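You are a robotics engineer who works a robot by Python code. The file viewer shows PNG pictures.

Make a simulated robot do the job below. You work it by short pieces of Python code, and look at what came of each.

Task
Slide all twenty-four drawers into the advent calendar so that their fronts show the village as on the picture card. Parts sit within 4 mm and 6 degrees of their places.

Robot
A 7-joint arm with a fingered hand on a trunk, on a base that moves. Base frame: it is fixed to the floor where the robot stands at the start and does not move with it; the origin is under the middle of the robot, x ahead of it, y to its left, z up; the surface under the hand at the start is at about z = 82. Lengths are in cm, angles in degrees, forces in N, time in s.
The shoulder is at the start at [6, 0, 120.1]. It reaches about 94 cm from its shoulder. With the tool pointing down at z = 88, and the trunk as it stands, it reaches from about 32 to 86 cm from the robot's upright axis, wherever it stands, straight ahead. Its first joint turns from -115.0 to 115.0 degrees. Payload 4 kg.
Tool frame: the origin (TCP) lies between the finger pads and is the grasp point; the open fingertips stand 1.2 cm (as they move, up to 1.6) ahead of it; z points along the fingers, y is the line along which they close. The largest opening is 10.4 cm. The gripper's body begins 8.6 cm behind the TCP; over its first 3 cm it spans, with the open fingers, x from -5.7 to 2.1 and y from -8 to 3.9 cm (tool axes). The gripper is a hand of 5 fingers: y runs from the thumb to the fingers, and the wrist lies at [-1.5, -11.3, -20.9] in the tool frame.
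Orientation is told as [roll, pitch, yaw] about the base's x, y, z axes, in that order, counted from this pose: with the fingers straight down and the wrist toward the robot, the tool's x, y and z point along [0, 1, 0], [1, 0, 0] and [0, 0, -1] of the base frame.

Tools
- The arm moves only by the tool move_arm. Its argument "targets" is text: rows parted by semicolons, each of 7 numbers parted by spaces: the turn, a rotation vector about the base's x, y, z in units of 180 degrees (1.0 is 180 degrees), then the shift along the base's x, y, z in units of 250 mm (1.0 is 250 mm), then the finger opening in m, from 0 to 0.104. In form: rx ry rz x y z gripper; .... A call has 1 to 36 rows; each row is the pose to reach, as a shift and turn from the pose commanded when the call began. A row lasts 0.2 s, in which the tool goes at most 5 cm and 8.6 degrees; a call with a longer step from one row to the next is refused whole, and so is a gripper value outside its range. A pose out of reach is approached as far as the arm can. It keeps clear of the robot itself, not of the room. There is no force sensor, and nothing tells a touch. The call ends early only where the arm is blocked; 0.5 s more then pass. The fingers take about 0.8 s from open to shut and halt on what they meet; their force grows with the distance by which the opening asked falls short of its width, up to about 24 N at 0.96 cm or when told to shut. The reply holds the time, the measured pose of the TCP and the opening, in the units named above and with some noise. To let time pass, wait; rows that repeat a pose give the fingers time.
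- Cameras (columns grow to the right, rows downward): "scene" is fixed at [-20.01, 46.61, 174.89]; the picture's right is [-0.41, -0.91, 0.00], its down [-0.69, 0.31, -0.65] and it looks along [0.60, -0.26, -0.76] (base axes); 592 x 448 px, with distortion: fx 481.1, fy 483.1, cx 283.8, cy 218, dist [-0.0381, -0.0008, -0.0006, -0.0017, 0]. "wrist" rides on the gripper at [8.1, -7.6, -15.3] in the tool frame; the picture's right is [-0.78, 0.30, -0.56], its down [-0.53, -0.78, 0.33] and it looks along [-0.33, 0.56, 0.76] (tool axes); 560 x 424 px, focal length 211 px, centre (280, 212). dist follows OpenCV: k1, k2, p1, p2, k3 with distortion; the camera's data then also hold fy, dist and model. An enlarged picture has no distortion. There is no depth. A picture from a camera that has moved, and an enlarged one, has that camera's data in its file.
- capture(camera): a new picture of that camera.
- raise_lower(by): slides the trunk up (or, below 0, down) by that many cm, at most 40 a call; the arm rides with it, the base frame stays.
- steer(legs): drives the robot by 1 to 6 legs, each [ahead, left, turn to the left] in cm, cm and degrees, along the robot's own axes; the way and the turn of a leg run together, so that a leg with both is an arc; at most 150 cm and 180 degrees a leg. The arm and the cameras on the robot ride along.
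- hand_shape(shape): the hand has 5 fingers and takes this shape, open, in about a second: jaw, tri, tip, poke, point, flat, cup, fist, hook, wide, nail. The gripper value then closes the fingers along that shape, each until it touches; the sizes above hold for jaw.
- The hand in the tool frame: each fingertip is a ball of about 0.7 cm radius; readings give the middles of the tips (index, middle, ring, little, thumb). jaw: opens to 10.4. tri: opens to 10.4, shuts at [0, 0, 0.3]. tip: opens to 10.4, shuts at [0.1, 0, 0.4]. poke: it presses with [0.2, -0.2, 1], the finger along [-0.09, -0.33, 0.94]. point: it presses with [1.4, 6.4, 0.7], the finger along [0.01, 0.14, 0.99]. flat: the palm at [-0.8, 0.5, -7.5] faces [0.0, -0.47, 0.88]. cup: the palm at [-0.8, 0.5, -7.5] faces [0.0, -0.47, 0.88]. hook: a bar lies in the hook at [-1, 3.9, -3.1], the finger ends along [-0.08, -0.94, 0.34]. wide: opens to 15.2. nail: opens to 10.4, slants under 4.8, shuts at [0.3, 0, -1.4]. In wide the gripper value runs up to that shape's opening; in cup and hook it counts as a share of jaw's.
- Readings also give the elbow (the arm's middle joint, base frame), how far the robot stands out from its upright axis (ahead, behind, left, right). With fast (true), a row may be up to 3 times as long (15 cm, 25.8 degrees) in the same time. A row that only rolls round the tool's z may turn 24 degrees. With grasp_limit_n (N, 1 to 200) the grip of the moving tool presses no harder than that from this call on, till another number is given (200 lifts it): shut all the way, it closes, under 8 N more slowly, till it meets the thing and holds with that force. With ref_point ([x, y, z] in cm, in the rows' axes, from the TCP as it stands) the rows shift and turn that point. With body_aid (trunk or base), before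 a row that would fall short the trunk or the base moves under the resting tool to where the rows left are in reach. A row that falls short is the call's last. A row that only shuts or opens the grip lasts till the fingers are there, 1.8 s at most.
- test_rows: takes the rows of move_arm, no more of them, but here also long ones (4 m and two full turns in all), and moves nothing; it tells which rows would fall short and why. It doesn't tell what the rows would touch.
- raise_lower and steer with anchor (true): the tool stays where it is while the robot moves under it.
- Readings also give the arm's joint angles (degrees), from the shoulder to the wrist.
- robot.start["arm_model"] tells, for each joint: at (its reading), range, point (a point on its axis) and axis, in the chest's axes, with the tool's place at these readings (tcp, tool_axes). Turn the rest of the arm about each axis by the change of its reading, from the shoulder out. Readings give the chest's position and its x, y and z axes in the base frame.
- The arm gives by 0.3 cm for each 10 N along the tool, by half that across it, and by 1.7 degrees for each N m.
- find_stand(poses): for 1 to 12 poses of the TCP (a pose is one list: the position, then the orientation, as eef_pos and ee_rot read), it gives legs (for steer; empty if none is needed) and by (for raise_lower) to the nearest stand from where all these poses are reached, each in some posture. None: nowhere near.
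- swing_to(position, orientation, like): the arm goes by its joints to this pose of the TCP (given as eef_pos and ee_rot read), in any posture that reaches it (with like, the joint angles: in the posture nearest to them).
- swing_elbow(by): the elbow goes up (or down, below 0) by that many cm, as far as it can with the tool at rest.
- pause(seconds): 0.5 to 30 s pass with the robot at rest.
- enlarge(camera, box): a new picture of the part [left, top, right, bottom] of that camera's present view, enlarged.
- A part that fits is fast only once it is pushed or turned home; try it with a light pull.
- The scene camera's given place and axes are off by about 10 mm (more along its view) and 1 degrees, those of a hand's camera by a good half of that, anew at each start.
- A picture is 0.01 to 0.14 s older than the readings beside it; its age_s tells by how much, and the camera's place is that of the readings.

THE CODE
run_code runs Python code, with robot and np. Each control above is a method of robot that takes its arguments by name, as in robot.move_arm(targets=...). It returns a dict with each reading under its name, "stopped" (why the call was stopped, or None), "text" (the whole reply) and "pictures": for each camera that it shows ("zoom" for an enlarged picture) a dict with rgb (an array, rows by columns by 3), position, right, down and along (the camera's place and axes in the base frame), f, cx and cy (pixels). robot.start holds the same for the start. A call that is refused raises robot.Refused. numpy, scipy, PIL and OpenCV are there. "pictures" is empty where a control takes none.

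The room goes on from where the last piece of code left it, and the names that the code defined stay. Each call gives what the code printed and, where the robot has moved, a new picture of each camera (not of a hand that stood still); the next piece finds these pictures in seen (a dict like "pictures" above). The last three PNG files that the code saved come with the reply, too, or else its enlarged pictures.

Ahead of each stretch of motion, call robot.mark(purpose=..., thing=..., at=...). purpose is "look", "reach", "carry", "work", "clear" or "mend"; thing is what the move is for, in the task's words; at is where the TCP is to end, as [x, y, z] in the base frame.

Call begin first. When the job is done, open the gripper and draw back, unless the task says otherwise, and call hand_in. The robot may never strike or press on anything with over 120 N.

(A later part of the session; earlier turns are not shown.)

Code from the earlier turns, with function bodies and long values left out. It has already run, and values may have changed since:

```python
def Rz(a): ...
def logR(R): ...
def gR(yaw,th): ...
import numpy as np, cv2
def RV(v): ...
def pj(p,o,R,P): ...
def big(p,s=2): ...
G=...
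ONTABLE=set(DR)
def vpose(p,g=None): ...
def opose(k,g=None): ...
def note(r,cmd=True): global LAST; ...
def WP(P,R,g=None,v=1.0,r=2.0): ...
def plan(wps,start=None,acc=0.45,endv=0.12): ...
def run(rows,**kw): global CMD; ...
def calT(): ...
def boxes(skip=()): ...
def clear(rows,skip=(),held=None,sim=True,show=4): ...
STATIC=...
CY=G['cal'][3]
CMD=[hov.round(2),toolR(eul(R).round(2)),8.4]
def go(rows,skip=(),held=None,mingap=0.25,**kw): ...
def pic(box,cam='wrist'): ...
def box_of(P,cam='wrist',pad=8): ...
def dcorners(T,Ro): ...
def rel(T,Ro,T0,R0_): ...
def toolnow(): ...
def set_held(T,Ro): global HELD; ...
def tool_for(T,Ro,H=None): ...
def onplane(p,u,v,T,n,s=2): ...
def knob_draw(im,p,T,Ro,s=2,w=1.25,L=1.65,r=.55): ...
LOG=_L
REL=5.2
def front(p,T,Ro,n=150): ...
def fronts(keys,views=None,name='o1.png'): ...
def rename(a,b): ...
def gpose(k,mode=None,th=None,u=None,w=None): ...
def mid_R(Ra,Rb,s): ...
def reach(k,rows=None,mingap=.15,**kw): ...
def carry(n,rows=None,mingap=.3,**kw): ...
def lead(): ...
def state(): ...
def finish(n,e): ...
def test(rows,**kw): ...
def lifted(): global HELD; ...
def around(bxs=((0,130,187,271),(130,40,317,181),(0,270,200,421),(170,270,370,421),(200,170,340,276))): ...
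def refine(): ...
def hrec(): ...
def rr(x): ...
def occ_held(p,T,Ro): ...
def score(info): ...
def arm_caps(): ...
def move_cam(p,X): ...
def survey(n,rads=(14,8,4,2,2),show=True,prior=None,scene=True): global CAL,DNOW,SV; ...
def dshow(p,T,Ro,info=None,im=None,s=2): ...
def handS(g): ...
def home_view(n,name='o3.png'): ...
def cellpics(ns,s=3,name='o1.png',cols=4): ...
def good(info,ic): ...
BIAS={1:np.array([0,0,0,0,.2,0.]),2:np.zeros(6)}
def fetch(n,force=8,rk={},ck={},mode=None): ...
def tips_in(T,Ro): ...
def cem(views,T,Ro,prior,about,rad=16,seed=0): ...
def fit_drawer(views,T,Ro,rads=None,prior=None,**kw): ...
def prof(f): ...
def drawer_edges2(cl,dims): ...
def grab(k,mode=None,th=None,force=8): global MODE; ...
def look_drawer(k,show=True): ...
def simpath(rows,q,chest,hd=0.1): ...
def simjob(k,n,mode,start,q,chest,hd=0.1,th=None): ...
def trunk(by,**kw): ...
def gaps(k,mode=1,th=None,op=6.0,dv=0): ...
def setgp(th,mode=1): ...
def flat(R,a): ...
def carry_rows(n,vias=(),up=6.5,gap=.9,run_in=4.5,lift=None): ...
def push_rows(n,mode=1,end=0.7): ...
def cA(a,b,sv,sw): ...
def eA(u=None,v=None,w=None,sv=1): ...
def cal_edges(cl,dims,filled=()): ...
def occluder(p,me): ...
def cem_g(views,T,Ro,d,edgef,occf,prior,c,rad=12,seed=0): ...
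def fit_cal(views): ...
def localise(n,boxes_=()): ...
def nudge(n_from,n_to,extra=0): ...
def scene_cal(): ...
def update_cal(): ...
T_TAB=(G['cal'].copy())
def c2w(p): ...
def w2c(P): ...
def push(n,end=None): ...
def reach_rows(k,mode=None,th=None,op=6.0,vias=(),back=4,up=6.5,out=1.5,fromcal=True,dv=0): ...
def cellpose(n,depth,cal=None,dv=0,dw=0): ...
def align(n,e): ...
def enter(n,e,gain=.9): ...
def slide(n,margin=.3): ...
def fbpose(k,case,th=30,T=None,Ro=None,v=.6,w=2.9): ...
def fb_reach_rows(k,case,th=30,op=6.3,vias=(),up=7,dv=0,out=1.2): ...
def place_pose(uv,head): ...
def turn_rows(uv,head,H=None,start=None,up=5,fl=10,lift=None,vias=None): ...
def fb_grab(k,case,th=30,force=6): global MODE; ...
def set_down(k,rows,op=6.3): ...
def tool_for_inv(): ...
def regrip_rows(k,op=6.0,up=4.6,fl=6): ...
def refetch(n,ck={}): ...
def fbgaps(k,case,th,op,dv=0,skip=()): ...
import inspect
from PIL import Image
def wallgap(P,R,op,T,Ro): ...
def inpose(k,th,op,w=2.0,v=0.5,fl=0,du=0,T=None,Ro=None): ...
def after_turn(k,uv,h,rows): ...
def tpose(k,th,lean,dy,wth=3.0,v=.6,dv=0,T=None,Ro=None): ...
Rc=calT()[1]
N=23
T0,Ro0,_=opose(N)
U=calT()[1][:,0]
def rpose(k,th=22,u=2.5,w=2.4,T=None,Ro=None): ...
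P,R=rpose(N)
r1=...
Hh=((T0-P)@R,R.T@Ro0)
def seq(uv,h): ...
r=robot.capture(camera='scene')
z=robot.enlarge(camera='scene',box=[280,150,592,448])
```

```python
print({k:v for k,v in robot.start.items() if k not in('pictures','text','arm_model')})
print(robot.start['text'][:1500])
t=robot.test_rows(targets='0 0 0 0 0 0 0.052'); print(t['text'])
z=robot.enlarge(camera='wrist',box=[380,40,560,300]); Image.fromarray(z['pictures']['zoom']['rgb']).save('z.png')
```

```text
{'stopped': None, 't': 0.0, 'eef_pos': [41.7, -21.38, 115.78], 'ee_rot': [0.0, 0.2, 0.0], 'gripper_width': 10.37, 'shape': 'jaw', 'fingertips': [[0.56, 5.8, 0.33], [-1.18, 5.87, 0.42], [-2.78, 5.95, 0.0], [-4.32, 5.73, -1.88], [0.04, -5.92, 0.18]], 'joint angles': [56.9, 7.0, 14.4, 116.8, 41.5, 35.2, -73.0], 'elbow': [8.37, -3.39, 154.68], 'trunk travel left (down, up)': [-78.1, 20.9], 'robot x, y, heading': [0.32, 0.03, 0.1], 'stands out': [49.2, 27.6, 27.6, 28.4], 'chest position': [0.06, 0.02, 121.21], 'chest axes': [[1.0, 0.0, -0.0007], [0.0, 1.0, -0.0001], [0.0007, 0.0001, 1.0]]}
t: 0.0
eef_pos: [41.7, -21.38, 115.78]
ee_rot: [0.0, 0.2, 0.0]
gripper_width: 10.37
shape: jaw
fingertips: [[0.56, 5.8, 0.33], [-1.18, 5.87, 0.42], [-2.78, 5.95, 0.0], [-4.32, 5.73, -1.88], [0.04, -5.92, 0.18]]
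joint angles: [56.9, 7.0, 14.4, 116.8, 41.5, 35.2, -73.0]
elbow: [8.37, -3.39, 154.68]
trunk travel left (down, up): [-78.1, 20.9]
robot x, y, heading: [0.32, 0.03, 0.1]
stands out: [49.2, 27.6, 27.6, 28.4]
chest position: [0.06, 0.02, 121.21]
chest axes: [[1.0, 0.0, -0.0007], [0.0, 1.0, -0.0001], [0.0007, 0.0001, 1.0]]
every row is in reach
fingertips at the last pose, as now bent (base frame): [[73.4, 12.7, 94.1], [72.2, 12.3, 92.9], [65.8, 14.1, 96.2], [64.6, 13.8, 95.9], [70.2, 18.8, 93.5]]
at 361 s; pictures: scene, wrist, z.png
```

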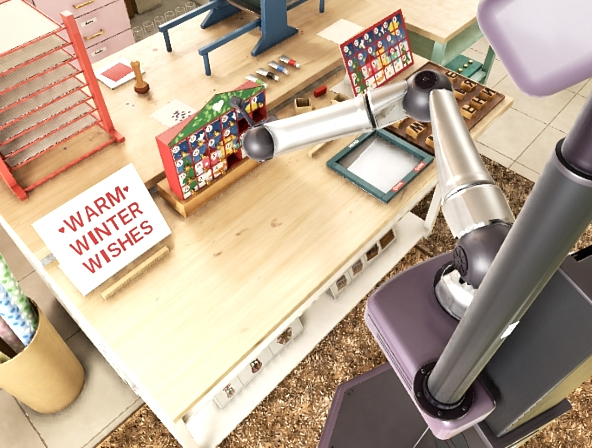

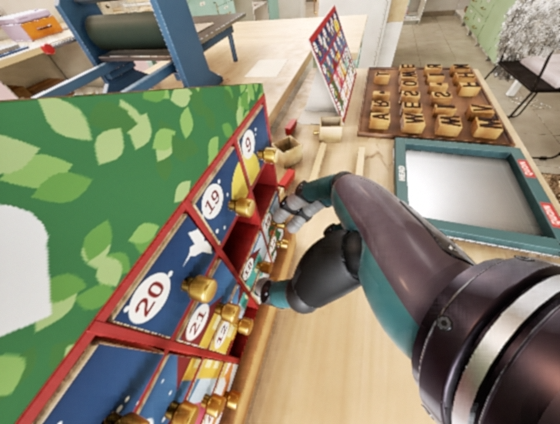

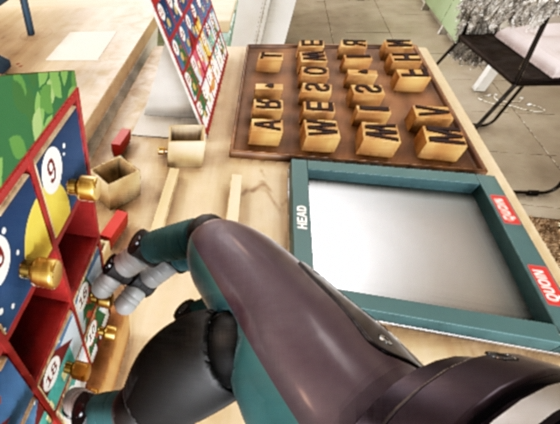

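```python
RNG=np.array(robot.start['arm_model']['range']); Rt_=Rz(T_TAB[3]); V=calT()[1][:,1]
def simseq(parts,q,chest):
    for nm,rows in parts:
        Q,err=simpath(rows,q,chest); dq=np.abs(np.diff(np.vstack([q,Q]),axis=0)).max(); q=Q[-1]
        print('   %-8s n%2d'%(nm,len(rows)),q.round().astype(int).tolist(),'margin',int(np.minimum(Q-RNG[:,0],RNG[:,1]-Q).min()),'elbow min',int(Q[:,3].min()),'dq',int(dq),'err %.2f'%err)
    return q
def rows23(st,uv=(-14,-14),h=-60):
    N=23; T0,Ro0,_=opose(N); P,R=rpose(N)
    r1=plan([WP(c2w([-3,-26,12.5]),mid_R(st[1],R,.6),6,r=6),WP(P+[0,0,6.5]-.8*U,R,6,r=2.5),WP(P,R,6,v=.4)],start=st)
    Hh=((T0-P)@R,R.T@Ro0)
    r2=turn_rows(uv,h,H=Hh,start=(P,R,0),up=6,vias=[WP(c2w([-5,-20,8.5]),gR(CY+89+(h+91)*.3,22),0,r=6)])
    T,Ro=place_pose(uv,h); sg=G[('d',N)].copy(); G[('d',N)]=np.array([T[0],T[1],np.degrees(np.arctan2(Ro[1,0],Ro[0,0]))])
    Pg,Rg,_=gpose(N,2); r3=plan([WP(Pg,Rg,5.8,v=.6)],start=(r2[-1][0],r2[-1][1],5.8)); H2=((opose(N)[0]-Pg)@Rg,Rg.T@Ro); G[('d',N)]=sg
    Pt,Rt=tool_for(*cellpose(N,-.9),H2); r4=plan([WP(Pg+[0,0,6],Rg,0,v=.7,r=3),WP(Pt-4.5*U,Rt,0,r=3.5),WP(Pt+3*U,Rt,0,v=.4)],start=(Pg,Rg,0),endv=.06)
    return [('reach23',r1),('out',r2),('pivot',r3),('in',r4)]
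for du,dv in ((1,-15),(1,-20),(1,-25)):
    sh=du*U+dv*V; ch=LOG[-1]['chest']+sh
    rb=plan([WP(CMD[0]-4.5*U+[0,0,.5],CMD[1],CMD[2])]); q=simpath(rb,LOG[-1]['q'],LOG[-1]['chest'])[0][-1]; st=(rb[-1][0]+sh,CMD[1],CMD[2])
    print(du,dv,w2c(st[0]).round(1)); parts=rows23(st); q=simseq(parts,q,ch)
    st=parts[-1][1][-1]
    P7,R7,Rh=fbpose(7,'F',-12,v=0)
    r1=plan([WP(st[0]-6*U,st[1],5.2,r=3),WP(c2w([-8,-33,14]),mid_R(st[1],R7,.6),6.3,r=6),WP(P7+[0,0,6],R7,6.3,r=2.5),WP(P7,R7,6.3,v=.4)],start=st)
    simseq([('reach7',r1)],q,ch)
    P6,R6,_=gpose(6,1); Pi,Ri=tool_for(*cellpose(7,2),Hh1) if 'Hh1' in globals() else (None,None)
```

```text
1 -15 [ -4.7 -24.1  12.2]
   reach23  n16 [18, 99, 85, 50, 102, -40, -169] margin 3 elbow min 49 dq 35 err 0.00
   out      n10 [39, 113, 95, 88, 91, -58, -172] margin 0 elbow min 50 dq 10 err 5.66
   pivot    n15 [11, 76, 52, 113, 26, -68, -115] margin 0 elbow min 90 dq 7 err 4.64
   in       n14 [25, 70, 65, 82, -17, 22, -118] margin 34 elbow min 81 dq 10 err 0.00
   reach7   n16 [16, 72, 18, 54, 5, 20, -54] margin 52 elbow min 54 dq 8 err 0.00
1 -20 [ -4.7 -29.1  12.2]
   reach23  n16 [15, 96, 79, 54, 101, -36, -159] margin 12 elbow min 53 dq 29 err 0.00
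   out      n10 [35, 106, 87, 91, 93, -49, -172] margin 0 elbow min 54 dq 10 err 1.49
   pivot    n15 [1, 75, 50, 110, 31, -71, -111] margin 0 elbow min 92 dq 7 err 0.07
   in       n14 [19, 67, 62, 84, -13, 17, -116] margin 36 elbow min 83 dq 10 err 0.00
   reach7   n16 [10, 68, 12, 62, 14, 15, -56] margin 52 elbow min 62 dq 8 err 0.00
1 -25 [ -4.7 -34.1  12.2]
   reach23  n16 [11, 93, 73, 56, 100, -32, -150] margin 21 elbow min 56 dq 28 err 0.00
   out      n10 [29, 100, 81, 92, 94, -41, -166] margin 5 elbow min 56 dq 9 err 0.00
   pivot    n15 [-9, 73, 48, 106, 38, -72, -108] margin 9 elbow min 93 dq 7 err 0.00
   in       n14 [12, 65, 58, 84, -10, 13, -113] margin 38 elbow min 84 dq 9 err 0.00
   reach7   n16 [3, 65, 7, 68, 23, 11, -58] margin 50 elbow min 68 dq 9 err 0.00
at 361 s; pictures: none, as the robot has not moved
```

```python
def rows23(st,uv=(-14,-14),h=-60,fl=0,th=22,s=.6,via=(-5,-27,12.5)):
    N=23; T0,Ro0,_=opose(N); P,R=rpose(N,th)
    r1=plan([WP(c2w(list(via)),flat(mid_R(st[1],R,s),fl),6,r=6),WP(P+[0,0,6.5]-.8*U,R,6,r=2.5),WP(P,R,6,v=.4)],start=st)
    Hh=((T0-P)@R,R.T@Ro0)
    r2=turn_rows(uv,h,H=Hh,start=(P,R,0),up=6,vias=[WP(c2w([-5,-20,8.5]),gR(CY+89+(h+91)*.3,th),0,r=6)])
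    T,Ro=place_pose(uv,h); sg=G[('d',N)].copy(); G[('d',N)]=np.array([T[0],T[1],np.degrees(np.arctan2(Ro[1,0],Ro[0,0]))])
    Pg,Rg,_=gpose(N,2); r3=plan([WP(Pg,Rg,5.8,v=.6)],start=(r2[-1][0],r2[-1][1],5.8)); H2=((opose(N)[0]-Pg)@Rg,Rg.T@Ro); G[('d',N)]=sg
    Pt,Rt=tool_for(*cellpose(N,-.9),H2); r4=plan([WP(Pg+[0,0,6],Rg,0,v=.7,r=3),WP(Pt-4.5*U,Rt,0,r=3.5),WP(Pt+3*U,Rt,0,v=.4)],start=(Pg,Rg,0),endv=.06)
    return [('reach23',r1),('out',r2),('pivot',r3),('in',r4)]
du,dv=1,-20; sh=du*U+dv*V; ch=LOG[-1]['chest']+sh
rb=plan([WP(CMD[0]-4.5*U+[0,0,.5],CMD[1],CMD[2])]); q0=simpath(rb,LOG[-1]['q'],LOG[-1]['chest'])[0][-1]; st=(rb[-1][0]+sh,CMD[1],CMD[2])
for fl in (10,18,26):
  for h in (-60,-30):
    print(fl,h); parts=rows23(st,fl=fl,h=h); q=simseq(parts,q0,ch)
```

```text
10 -60
   reach23  n16 [-8, 74, 7, 54, 46, 25, -42] margin 35 elbow min 53 dq 17 err 0.00
   out      n10 [8, 62, 28, 91, 43, 24, -80] margin 52 elbow min 54 dq 10 err 0.00
   pivot    n15 [-20, 60, 24, 110, 39, -56, -89] margin 41 elbow min 92 dq 6 err 0.00
   in       n14 [23, 75, 72, 84, -43, 21, -94] margin 36 elbow min 83 dq 12 err 0.00
10 -30
   reach23  n16 [-8, 74, 7, 54, 46, 25, -42] margin 35 elbow min 53 dq 17 err 0.00
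   out      n12 [0, 67, 21, 73, 28, 52, -84] margin 52 elbow min 54 dq 9 err 0.00
   pivot    n15 [11, 67, 41, 116, 1, -43, -107] margin 36 elbow min 75 dq 7 err 0.00
   in       n10 [21, 70, 66, 84, -27, 18, -105] margin 33 elbow min 83 dq 12 err 0.00
18 -60
   reach23  n17 [-2, 75, 21, 54, 23, 22, -30] margin 35 elbow min 53 dq 12 err 0.00
   out      n10 [16, 67, 40, 91, 16, 19, -60] margin 52 elbow min 54 dq 10 err 0.00
   pivot    n15 [-40, 56, 1, 110, 40, -46, -72] margin 41 elbow min 92 dq 5 err 0.00
   in       n14 [-1, 51, 24, 84, -114, -29, 8] margin 36 elbow min 83 dq 34 err 0.00
18 -30
   reach23  n17 [-2, 75, 21, 54, 23, 22, -30] margin 35 elbow min 53 dq 12 err 0.00
   out      n12 [9, 72, 38, 73, 8, 49, -73] margin 52 elbow min 54 dq 8 err 0.00
   pivot    n15 [0, 61, 29, 116, -5, -44, -89] margin 36 elbow min 75 dq 7 err 0.00
   in       n10 [23, 76, 74, 84, -48, 22, -91] margin 33 elbow min 83 dq 15 err 0.00
26 -60
   reach23  n17 [2, 77, 30, 54, 4, 21, -19] margin 35 elbow min 53 dq 12 err 0.00
   out      n10 [20, 70, 46, 91, -4, 19, -44] margin 52 elbow min 54 dq 10 err 0.00
   pivot    n15 [-56, 58, -17, 110, 38, -37, -56] margin 41 elbow min 92 dq 7 err 0.00
   in       n14 [-11, 49, 8, 84, -101, -37, 4] margin 36 elbow min 83 dq 20 err 0.00
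26 -30
   reach23  n17 [2, 77, 30, 54, 4, 21, -19] margin 35 elbow min 53 dq 12 err 0.00
   out      n12 [15, 77, 49, 73, -8, 49, -63] margin 52 elbow min 54 dq 8 err 0.00
   pivot    n15 [-11, 57, 17, 116, -9, -45, -75] margin 36 elbow min 75 dq 7 err 0.00
   in       n10 [25, 85, 84, 84, -67, 30, -80] margin 33 elbow min 83 dq 29 err 0.00
at 361 s; pictures: none, as the robot has not moved
```

```python
N=23; P,R=rpose(N); robot.mark(purpose='reach',thing='drawer 23',at=P.round(1).tolist())
rb=plan([WP(CMD[0]-4.5*U+[0,0,.8],CMD[1],CMD[2])]); go(rb); state()
l0=LOG[-1]; sh=.5*U-20*V; print(sh)
r=robot.steer(legs=[[round(float(sh[0]),1),round(float(sh[1]),1),0]]); print(r['text'])
note(r); l1=LOG[-1]; dR=l1['R']@l0['R'].T; print('moved',l1['P']-l0['P'],np.degrees(logR(dR)),l1['chest']-l0['chest'])
```

```text
3 rows; gaps [('knob25', 0.4, 0, [1, 3, 0]), ('knob24', 1.1, 0, [0, -3, 0]), ('cal', 1.4, 0, [1, 3, 0]), ('knob23', 2.3, 0, [0, -3, 0])] margin 33 err 0.0 [19, 76, 67, 94, 49, -81, -11]
t 362.6 err [ 0.06  0.03 -0.15] [-0.26  0.03 -0.03] g 5.24 q [21, 79, 70, 96, 46, -85, -13]
[  7.92 -18.37   0.  ]
t: 364.7
eef_pos: [75.11, -4.86, 94.63]
ee_rot: [42.3, -0.3, -68.3]
gripper_width: 5.24
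shape: tri
fingertips: [[0.8, 3.32, 0.39], [-0.85, 3.29, 0.38], [-2.49, -0.74, -5.61], [-3.64, -0.84, -6.19], [0.01, -3.34, 0.26]]
joint angles: [21.0, 78.9, 70.7, 95.9, 45.9, -84.6, -12.8]
elbow: [46.04, -31.02, 120.12]
trunk travel left (down, up): [-71.2, 27.8]
robot x, y, heading: [8.11, -18.62, -0.1]
stands out: [70.4, 27.6, 27.6, 27.6]
chest position: [8.2, -18.6, 114.36]
chest axes: [[1.0, 0.0, -0.002], [0.0, 1.0, -0.0007], [0.002, 0.0007, 1.0]]
Traceback (most recent call last):
  File "code131", line 5, in <module>
    note(r); l1=LOG[-1]; dR=l1['R']@l0['R'].T; print('moved',l1['P']-l0['P'],np.degrees(logR(dR)),l1['chest']-l0['chest'])
                                                                                                  ~~~~~~~~~~~^~~~~~~~~~~~
TypeError: unsupported operand type(s) for -: 'list' and 'list'
at 365 s; pictures: scene, wrist
```

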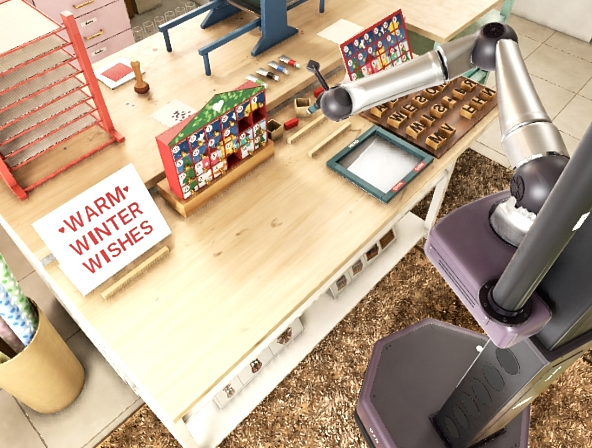

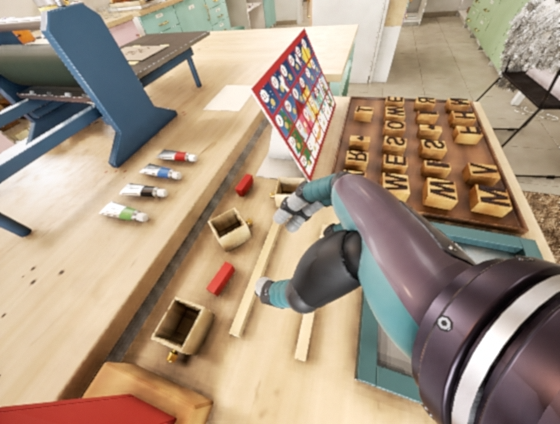

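```python
l1=LOG[-1]; dR=l1['R']@l0['R'].T; print('moved',l1['P']-l0['P'],np.degrees(logR(dR)),np.array(l1['chest'])-np.array(l0['chest']), l0['chest'])
print(type(CMD), type(l1['cmd']))
CMD[0]=CMD[0]+(l1['P']-l0['P']); CMD[1]=RV([0,0,np.degrees(logR(dR))[2]])@CMD[1]; l1['cmd']=(CMD[0].copy(),CMD[1].copy(),CMD[2]); state()
ims=[]
for k in (23,6,7):
    T0,Ro0,_=opose(k); p=pic(box_of(dcorners(T0,Ro0),pad=14))
    T,Ro,info=fit_drawer([p],T0,Ro0,prior=(.3,.3,.12,.3,.3,3)); print(k,rel(T,Ro,T0,Ro0),((T-T0)@calT()[1]).round(2),info['n'],info['inl'])
    ims.append(cv2.resize(dshow(p,T,Ro,info,s=1),(420,318)))
Image.fromarray(np.hstack(ims)).save('far.png')
# the obstacle model drawn into the wrist view
p=pic([120,60,420,400]); o,Rv=vpose(p); im=big(p,2)
import itertools
for nm,T_,R_,lo,hi in boxes():
    if nm in ('q1','q2','bar1','bar2','card','cardfoot','tray','plinth','table2'):
        c=np.array(list(itertools.product(*zip(lo,hi))),float)
        for i,j in itertools.combinations(range(8),2):
            if bin(i^j).count('1')==1:
                S=np.linspace(c[i],c[j],20)@R_.T+T_; uv,zz=pj(p,o,Rv,S); uv=uv[zz>3]
                if len(uv)>1: cv2.polylines(im,[(np.clip(uv,-3000,3000)*2).astype(np.int32)],False,(0,255,0),1,cv2.LINE_AA)
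Image.fromarray(im).save('o1.png')
```

```text
moved [  7.9  -18.75   0.28] [0.24 0.2  0.1 ] [  8.01 -18.59   0.06] [0.19, -0.01, 114.3]
<class 'list'> <class 'tuple'>
t 364.7 err [ 0.06  0.03 -0.15] [ 0.05  0.13 -0.03] g 5.24 q [21, 79, 71, 96, 46, -85, -13]
23 [-0.11  0.07  0.03  0.03 -0.05  0.43] [0.07 0.11 0.03] 171 0.81
6 [ 0.19 -0.04 -0.06 -0.09 -0.05  0.2 ] [ 0.15  0.12 -0.06] 152 0.9
7 [-0.19 -0.1  -0.08 -0.09 -0.06 -0.03] [ 0.17  0.12 -0.08] 64 0.88
at 365 s; pictures: far.png, o1.png
```

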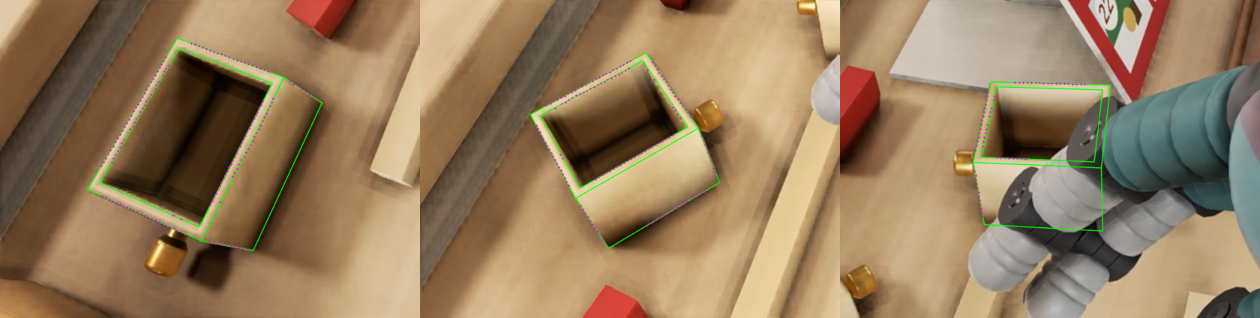

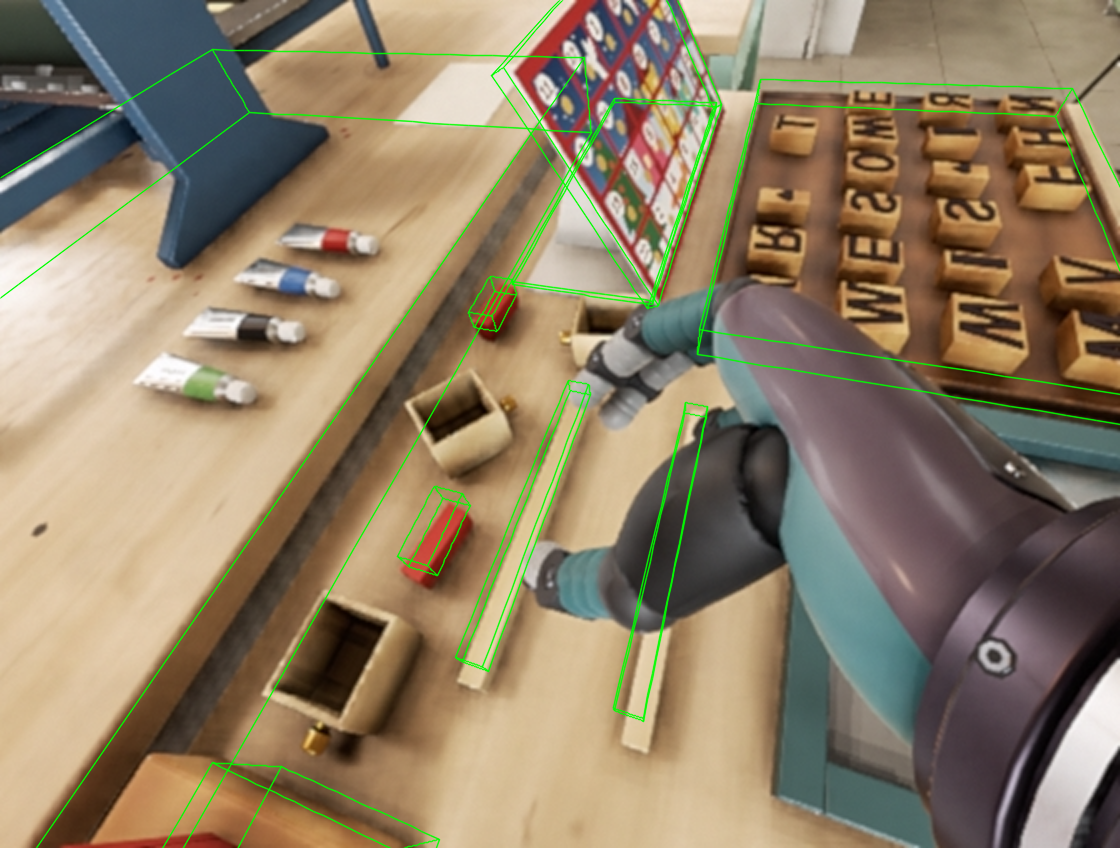

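```python
for i,s in enumerate(STATIC):
    if s[0] in ('bar1','bar2'): s[4][1]=-22.0
    if s[0]=='q1': STATIC[i]=(s[0],s[1],s[2],[3.6,-30.9,0],[5.7,-26.1,1.7])
for k in (23,6,7): G[('d',k)][:2]+=(calT()[1]@[.12,.11,0])[:2]
parts=rows23(tuple(CMD),fl=16,h=-55); simseq(parts,LOG[-1]['q'],LOG[-1]['chest']); r1=parts[0][1]
go(r1,mingap=.4); state()
T,Ro,info=look_drawer(N); Pd,Rd=rpose(N,T=T,Ro=Ro); print('offset',(Pd-toolnow()[0])@Ro,tips_in(T,Ro).round(2))
```

```text
reach23  n16 [-6, 75, 13, 52, 35, 24, -35] margin 33 elbow min 51 dq 14 err 0.00
   out      n10 [10, 65, 33, 87, 28, 27, -71] margin 50 elbow min 52 dq 10 err 0.00
   pivot    n15 [-25, 57, 16, 111, 33, -51, -82] margin 41 elbow min 88 dq 5 err 0.00
   in       n13 [23, 79, 77, 82, -54, 25, -87] margin 36 elbow min 82 dq 16 err 0.00
16 rows; gaps [(23, 0.6, 14, [-1, 4, 0]), ('bar1', 0.8, 15, [0, -4, 0]), ('table', 1.0, 15, [-1, 4, 0]), ('table2', 1.4, 15, [-1, 5, -3])] margin 34 err 0.0 [-6, 75, 15, 52, 32, 24, -34]
t 369.2 err [-0.03  0.   -0.25] [ 0.19 -0.21 -0.09] g 5.89 q [-6, 75, 13, 52, 35, 24, -36]
drawer 23 against model [ 0.13 -0.21  0.19 -0.07 -0.19  0.26] 120 0.85
offset [ 0.07 -0.36  0.35] [[ 1.56  4.13  1.99]
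 [ 3.13  4.    1.36]
 [ 2.31 -3.45  1.73]]
at 369 s; pictures: scene, wrist, o2.png
```

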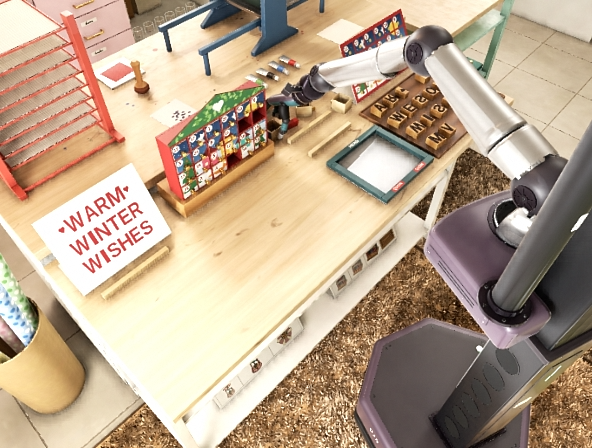

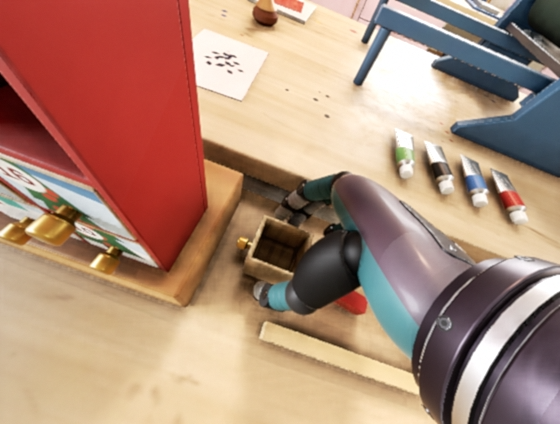

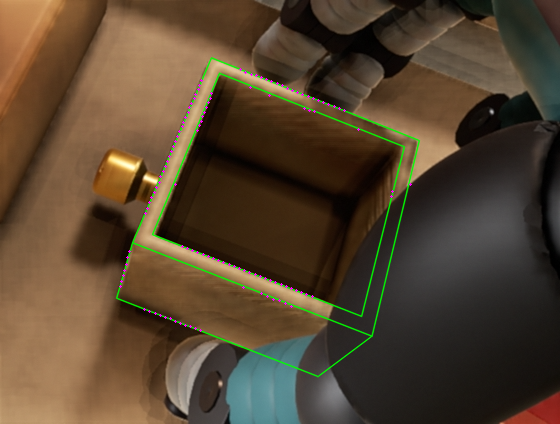

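```python
def any_grab(k,Pd,T,Ro,pre=5.3,force=6,lim=(3.5,4.6)):
    global MODE
    MODE=1; Pt,Rt=toolnow(); e=Pd-Pt; assert np.abs(e).max()<.7
    e*=(np.linalg.norm(e)>.15); P=CMD[0]+e; H0=((T-Pt-e*.8)@Rt,Rt.T@Ro)
    run([(P,CMD[1],min(CMD[2],pre)),(P,CMD[1],0.0)],grasp_limit_n=force); ONTABLE.discard(k)
    p=pic(box_of(dcorners(T,Ro),pad=12)); Pt,Rt=toolnow(); T,Ro=Pt+Rt@H0[0],Rt@H0[1]
    T1,Ro1,info=fit_drawer([p],T,Ro,prior=(.2,.2,.1,.8,.8,2.5)); set_held(T1,Ro1)
    l=LOG[-1]; print('closed',l['g'],rel(T1,Ro1,T,Ro),info['n'],info['inl'],'tips',tips_in(T1,Ro1).round(2).tolist())
    Image.fromarray(dshow(p,T1,Ro1,info,s=1)).save('o2.png'); assert lim[0]<l['g']<lim[1]
any_grab(N,Pd-[0,0,.1],T,Ro)
def after23(uv,h,fl):
    r2=turn_rows(uv,h,up=6,vias=[WP(c2w([-5,-20.5,8.5]),gR(CY+89+(h+91)*.35,22),0,r=6)])
    T,Ro=place_pose(uv,h); sg=G[('d',N)].copy(); G[('d',N)]=np.array([T[0],T[1],np.degrees(np.arctan2(Ro[1,0],Ro[0,0]))])
    Pg,Rg,_=gpose(N,2); r3=plan([WP(Pg,Rg,5.8,v=.6)],start=(r2[-1][0],r2[-1][1],5.8)); H2=((opose(N)[0]-Pg)@Rg,Rg.T@Ro); G[('d',N)]=sg
    Pt,Rt=tool_for(*cellpose(N,-.9),H2); r4=plan([WP(Pg+[0,0,5],Rg,0,v=.7,r=3),WP((Pg+Pt)/2+[0,0,4],flat(mid_R(Rg,Rt,.55),fl),0,r=5),WP(Pt-3.5*U,Rt,0,r=3),WP(Pt+3*U,Rt,0,v=.4)],start=(Pg,Rg,0),endv=.06)
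    print(uv,h,fl); simseq([('out',r2),('pivot',r3),('in',r4)],LOG[-1]['q'],LOG[-1]['chest']); return r2
for h in (-70,-55,-40):
    for fl in (0,10): r2=after23((-14,-14),h,fl)
```

```text
closed 3.78 [-0.08 -0.09 -0.02  0.18  0.22  0.03] 99 0.89 tips [[1.59, 2.73, 2.24], [3.2, 2.72, 1.58], [2.39, -2.77, 1.99]]
(-14, -14) -70 0
   out      n 9 [14, 64, 37, 95, 34, 10, -67] margin 52 elbow min 54 dq 11 err 0.00
   pivot    n16 [-39, 57, 6, 105, 58, -49, -82] margin 45 elbow min 96 dq 4 err 0.00
   in       n14 [23, 79, 78, 83, -56, 25, -86] margin 40 elbow min 82 dq 17 err 0.00
(-14, -14) -70 10
   out      n 9 [14, 64, 37, 95, 34, 10, -67] margin 52 elbow min 54 dq 11 err 0.00
   pivot    n16 [-39, 57, 6, 105, 58, -49, -82] margin 45 elbow min 96 dq 4 err 0.00
   in       n14 [-3, 51, 21, 82, -113, -30, 9] margin 38 elbow min 82 dq 33 err 0.00
(-14, -14) -55 0
   out      n10 [10, 65, 32, 87, 29, 27, -71] margin 52 elbow min 54 dq 9 err 0.00
   pivot    n16 [-25, 57, 16, 111, 33, -51, -82] margin 40 elbow min 88 dq 5 err 0.00
   in       n12 [23, 77, 75, 83, -50, 24, -89] margin 37 elbow min 82 dq 15 err 0.00
(-14, -14) -55 10
   out      n10 [10, 65, 32, 87, 29, 27, -71] margin 52 elbow min 54 dq 9 err 0.00
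   pivot    n16 [-25, 57, 16, 111, 33, -51, -82] margin 40 elbow min 88 dq 5 err 0.00
   in       n13 [24, 84, 84, 83, -66, 30, -81] margin 36 elbow min 82 dq 31 err 0.00
(-14, -14) -40 0
   out      n11 [6, 67, 30, 78, 24, 42, -75] margin 52 elbow min 54 dq 9 err 0.00
   pivot    n16 [-7, 60, 28, 115, 11, -49, -91] margin 37 elbow min 80 dq 6 err 0.00
   in       n11 [21, 74, 71, 83, -39, 21, -96] margin 34 elbow min 82 dq 12 err 0.00
(-14, -14) -40 10
   out      n11 [6, 67, 30, 78, 24, 42, -75] margin 52 elbow min 54 dq 9 err 0.00
   pivot    n16 [-7, 60, 28, 115, 11, -49, -91] margin 37 elbow min 80 dq 6 err 0.00
   in       n11 [23, 79, 78, 83, -55, 25, -86] margin 34 elbow min 82 dq 18 err 0.00
at 371 s; pictures: scene, wrist, o2.png
```

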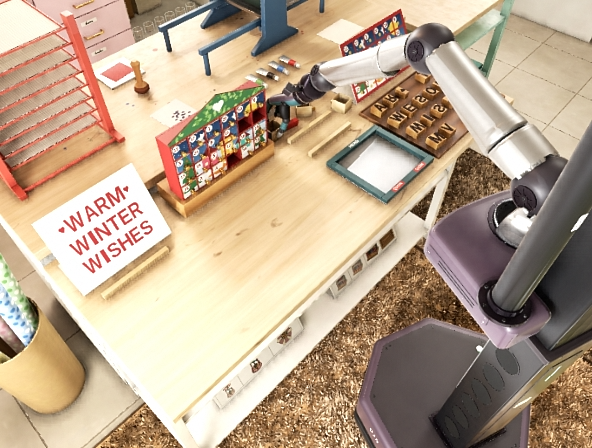

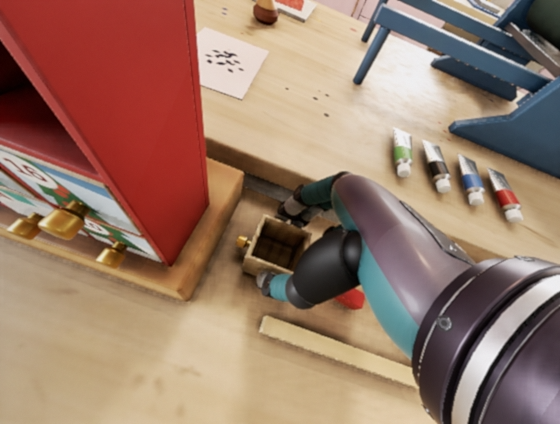

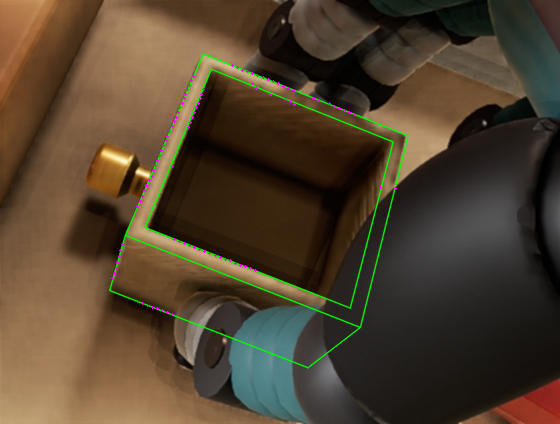

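```python
r2=after23((-14,-14),-45,0); set_down(N,r2,op=5.8)
Pg,Rg,Rog=gpose(N,2); r3=plan([WP((CMD[0]+Pg)/2+[0,0,.35],mid_R(CMD[1],Rg,.5),5.9,r=5),WP(Pg,Rg,5.9,v=.6)]); test(r3); print(len(r3))
```

```text
(-14, -14) -45 0
   out      n11 [8, 66, 30, 81, 25, 37, -74] margin 52 elbow min 54 dq 9 err 0.00
   pivot    n16 [-13, 58, 24, 114, 18, -50, -87] margin 38 elbow min 83 dq 5 err 0.00
   in       n11 [22, 75, 72, 83, -43, 22, -94] margin 35 elbow min 82 dq 13 err 0.00
11 rows; gaps [('table', 0.0, 10, [1, -2, 3]), ('plinth', 1.7, 3, [2, 2, 3]), ('bar1', 2.2, 0, [-3, -2, 1]), ('q1', 2.2, 0, [-3, 0, 1])] margin 52 err 0.0 [8, 66, 30, 81, 25, 37, -74]
t 374.6 err [-0.02 -0.05 -0.11] [-0.05  0.23 -0.03] g 5.82 q [6, 67, 28, 80, 28, 38, -75]
set down [ 0.18  0.11  0.11 -0.11 -0.18  0.07] 123 0.9
13 rows; gaps [(23, 0.6, 0, [0, -4, 0]), ('table', 0.6, 12, [1, 4, 0]), ('k23', 2.4, 12, [1, 4, 0]), ('frame', 4.5, 0, [0, -4, -2])] margin 39 err 0.0 [-12, 59, 25, 113, 18, -50, -88]
    every row is in reach
13
at 375 s; pictures: scene, wrist, o1.png
```

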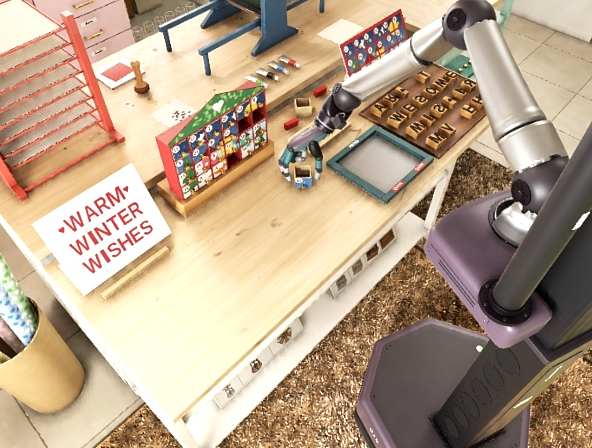

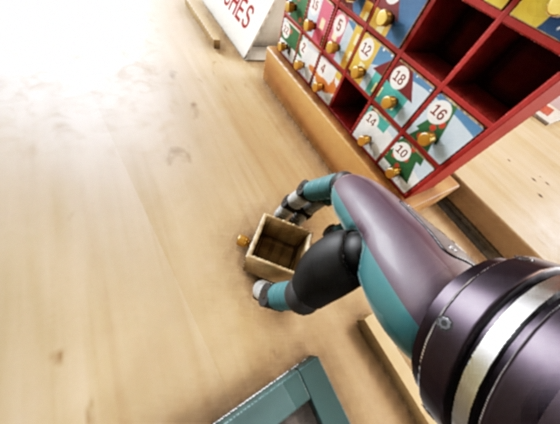

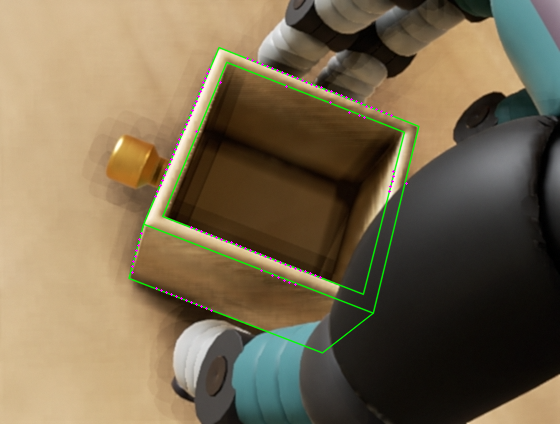

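```python
reach(N,rows=r3); state(); grab(N,mode=2); lifted()
rows=carry_rows(N,up=6.5,run_in=4); test(rows,held=HELD); simseq([('in',rows)],LOG[-1]['q'],LOG[-1]['chest'])
e,info,ic=carry(N,up=6.5,run_in=4); state(); print(good(info,ic))
```

```text
13 rows; gaps [(23, 0.6, 0, [0, -4, 0]), ('table', 0.6, 12, [1, 4, 0]), ('k23', 2.4, 12, [1, 4, 0]), ('frame', 4.5, 0, [0, -4, -2])] margin 39 err 0.0 [-12, 59, 25, 113, 18, -50, -88]
t 377.7 err [-0.03  0.14 -0.22] [0.   0.   0.01] g 5.82 q [-10, 61, 28, 114, 19, -53, -92]
drawer 23 against model [-0.22 -0.06  0.11 -0.02 -0.32 -0.84] 146 1.0
grasp offset [-0.17 -0.17  0.24]
closed 3.95 [-0.   -0.12  0.02  0.28 -0.01 -0.16] 113 0.98 tips [[0.51, 2.78, 1.18], [1.76, 2.86, 2.5], [1.16, -2.56, 1.95]]
11 rows; gaps [('cal', 0.9, 10, [-1, 0, 4]), ('knob05', 1.1, 10, [-4, 0, 2]), ('table', 1.8, 0, [2, -2, 1]), ('knob04', 2.5, 10, [-4, 2, 2])] margin 35 err 0.0 [24, 71, 70, 89, -40, 18, -95]
    every row is in reach
   in       n11 [24, 71, 69, 89, -38, 17, -96] margin 34 elbow min 89 dq 11 err 0.00
11 rows; gaps [('cal', 0.9, 10, [-1, 0, 4]), ('knob05', 1.1, 10, [-4, 0, 2]), ('table', 1.8, 0, [2, -2, 1]), ('knob04', 2.5, 10, [-4, 2, 2])] margin 35 err 0.0 [24, 71, 70, 89, -40, 18, -95]
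cell [-0.66  0.19 -0.43 -0.2   1.32  0.56] | slip [ 0.09  0.07 -0.03 -0.51  1.06  0.56] n [143, 72] 0.86 | cal [ 0.08 -0.14  0.16] 0.03 0.95
t 382.4 err [ 0.11  0.04 -0.24] [ 0.27  0.36 -0.03] g 3.86 q [24, 69, 66, 91, -30, 15, -102]
True
at 382 s; pictures: scene, wrist, o2.png, o1.png
```

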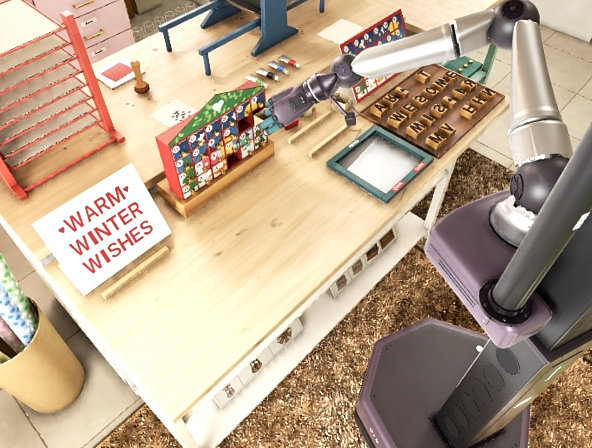

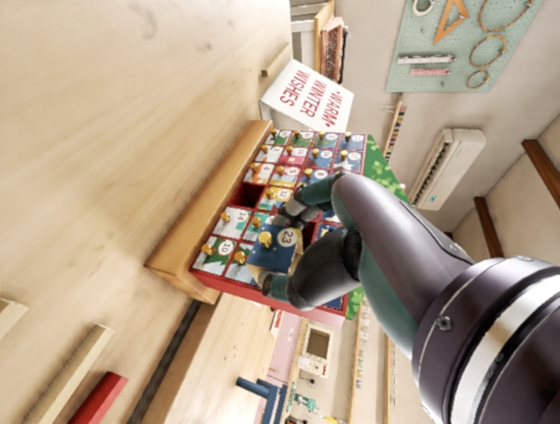

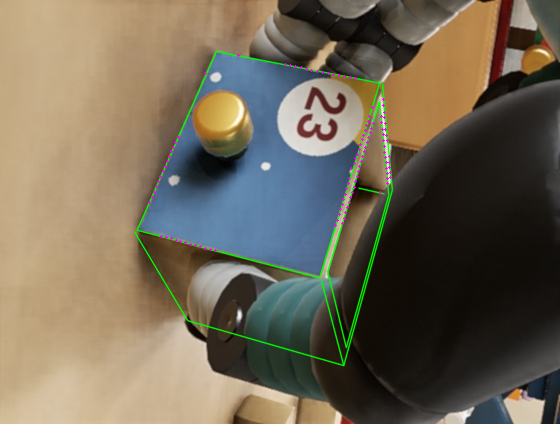

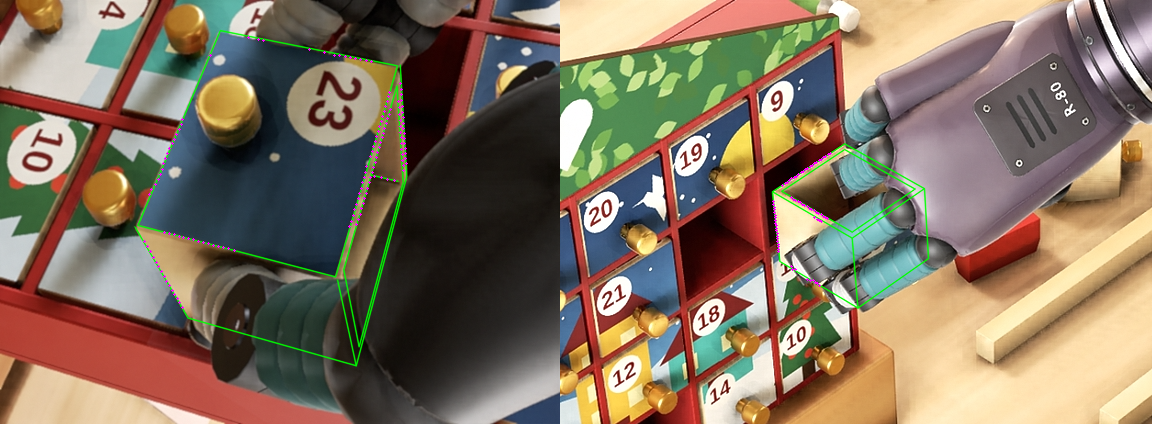

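```python
e=align(N,e); e=enter(N,e); e=slide(N); print(e)
```

```text
cell [-0.24  0.   -0.13  0.56  1.58  0.1 ] | slip [-0.05  0.02 -0.05  0.74  0.2  -0.35] n [142, 77] 0.85 | cal [ 0.09 -0.07  0.19] 0.05 0.96
cell [-0.38 -0.07 -0.04  0.62  1.46 -0.06] | slip [ 0.02  0.01 -0.01  0.03 -0.1  -0.2 ] n [152, 78] 0.9 | cal [ 0.04  0.06 -0.05] 0.05 0.96
cell [0.47 0.06 0.01 0.56 2.3  0.32] | slip [ 0.    0.    0.01 -0.02  0.88  0.29] n [145, 33] 0.87 | cal [-0.01  0.18  0.15] 0.12 0.96
cell [ 2.22  0.01 -0.02 -1.   -0.72  0.37] | slip [ 0.06 -0.03  0.02 -0.79 -0.57  0.27] n [116, 21] 0.89 | cal [ 0.04 -0.01  0.12] 0.1 0.95
[ 2.22  0.01 -0.02 -1.   -0.72  0.37]
at 386 s; pictures: scene, wrist, o1.png
```

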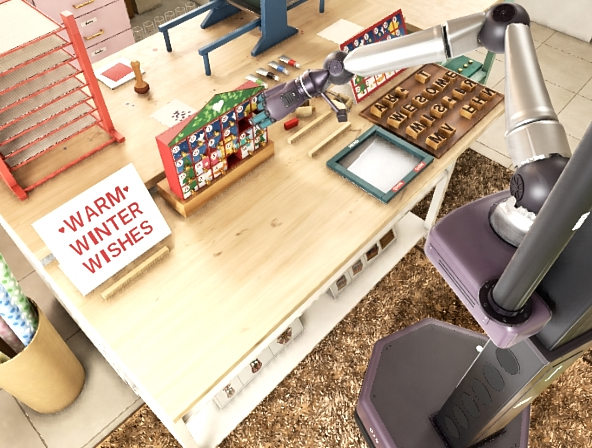

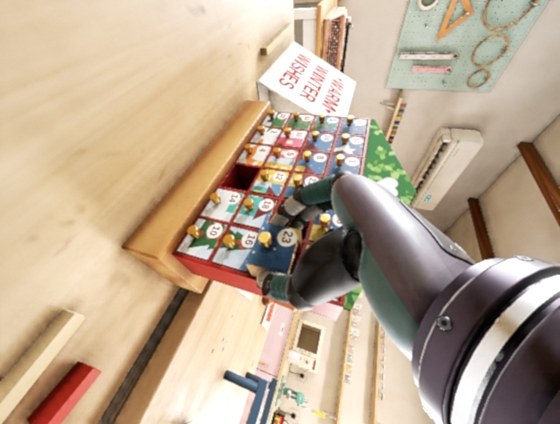

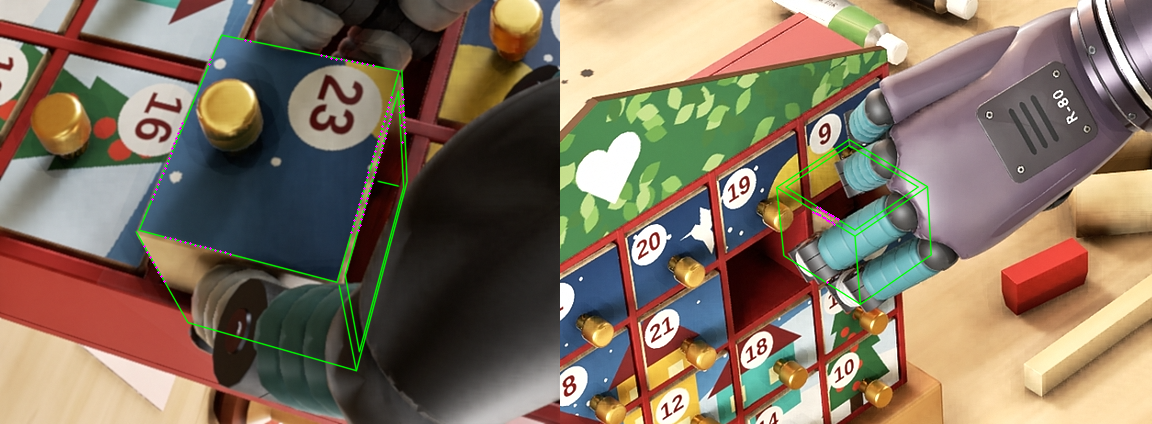

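```python
push(N); update_cal(); cellpics([23,16],s=2,cols=2,name='o2.png')
```

```text
8 rows; gaps [('cal', -0.1, 7, [-1, 3, 0]), ('knob04', 0.4, 0, [-1, 4, -1]), ('knob05', 0.5, 7, [-1, 4, -1]), ('gable2', 1.3, 7, [-4, 2, -5])] margin 61 err 0.0 [25, 76, 72, 82, -39, 22, -102]
home: cal [ 0.01 -0.08  0.17] 0.95 tips [[-2.04, 0.12, 1.22], [-0.85, 0.19, 2.6], [-1.57, -6.73, 1.95]]
t 388.8 err [-0.26  0.06 -0.16] [0.34 0.05 0.31] g 5.33 q [26, 74, 70, 84, -32, 20, -107]
calendar shift seen by the scene camera [ 0.   -0.   -0.    0.   -0.01  0.01] n 1258 inl 0.98 med 0.26 sd [0.01, 0.0, 0.0, 0.01, 0.01, 0.02]
at 389 s; pictures: scene, wrist, o3.png, o2.png
```

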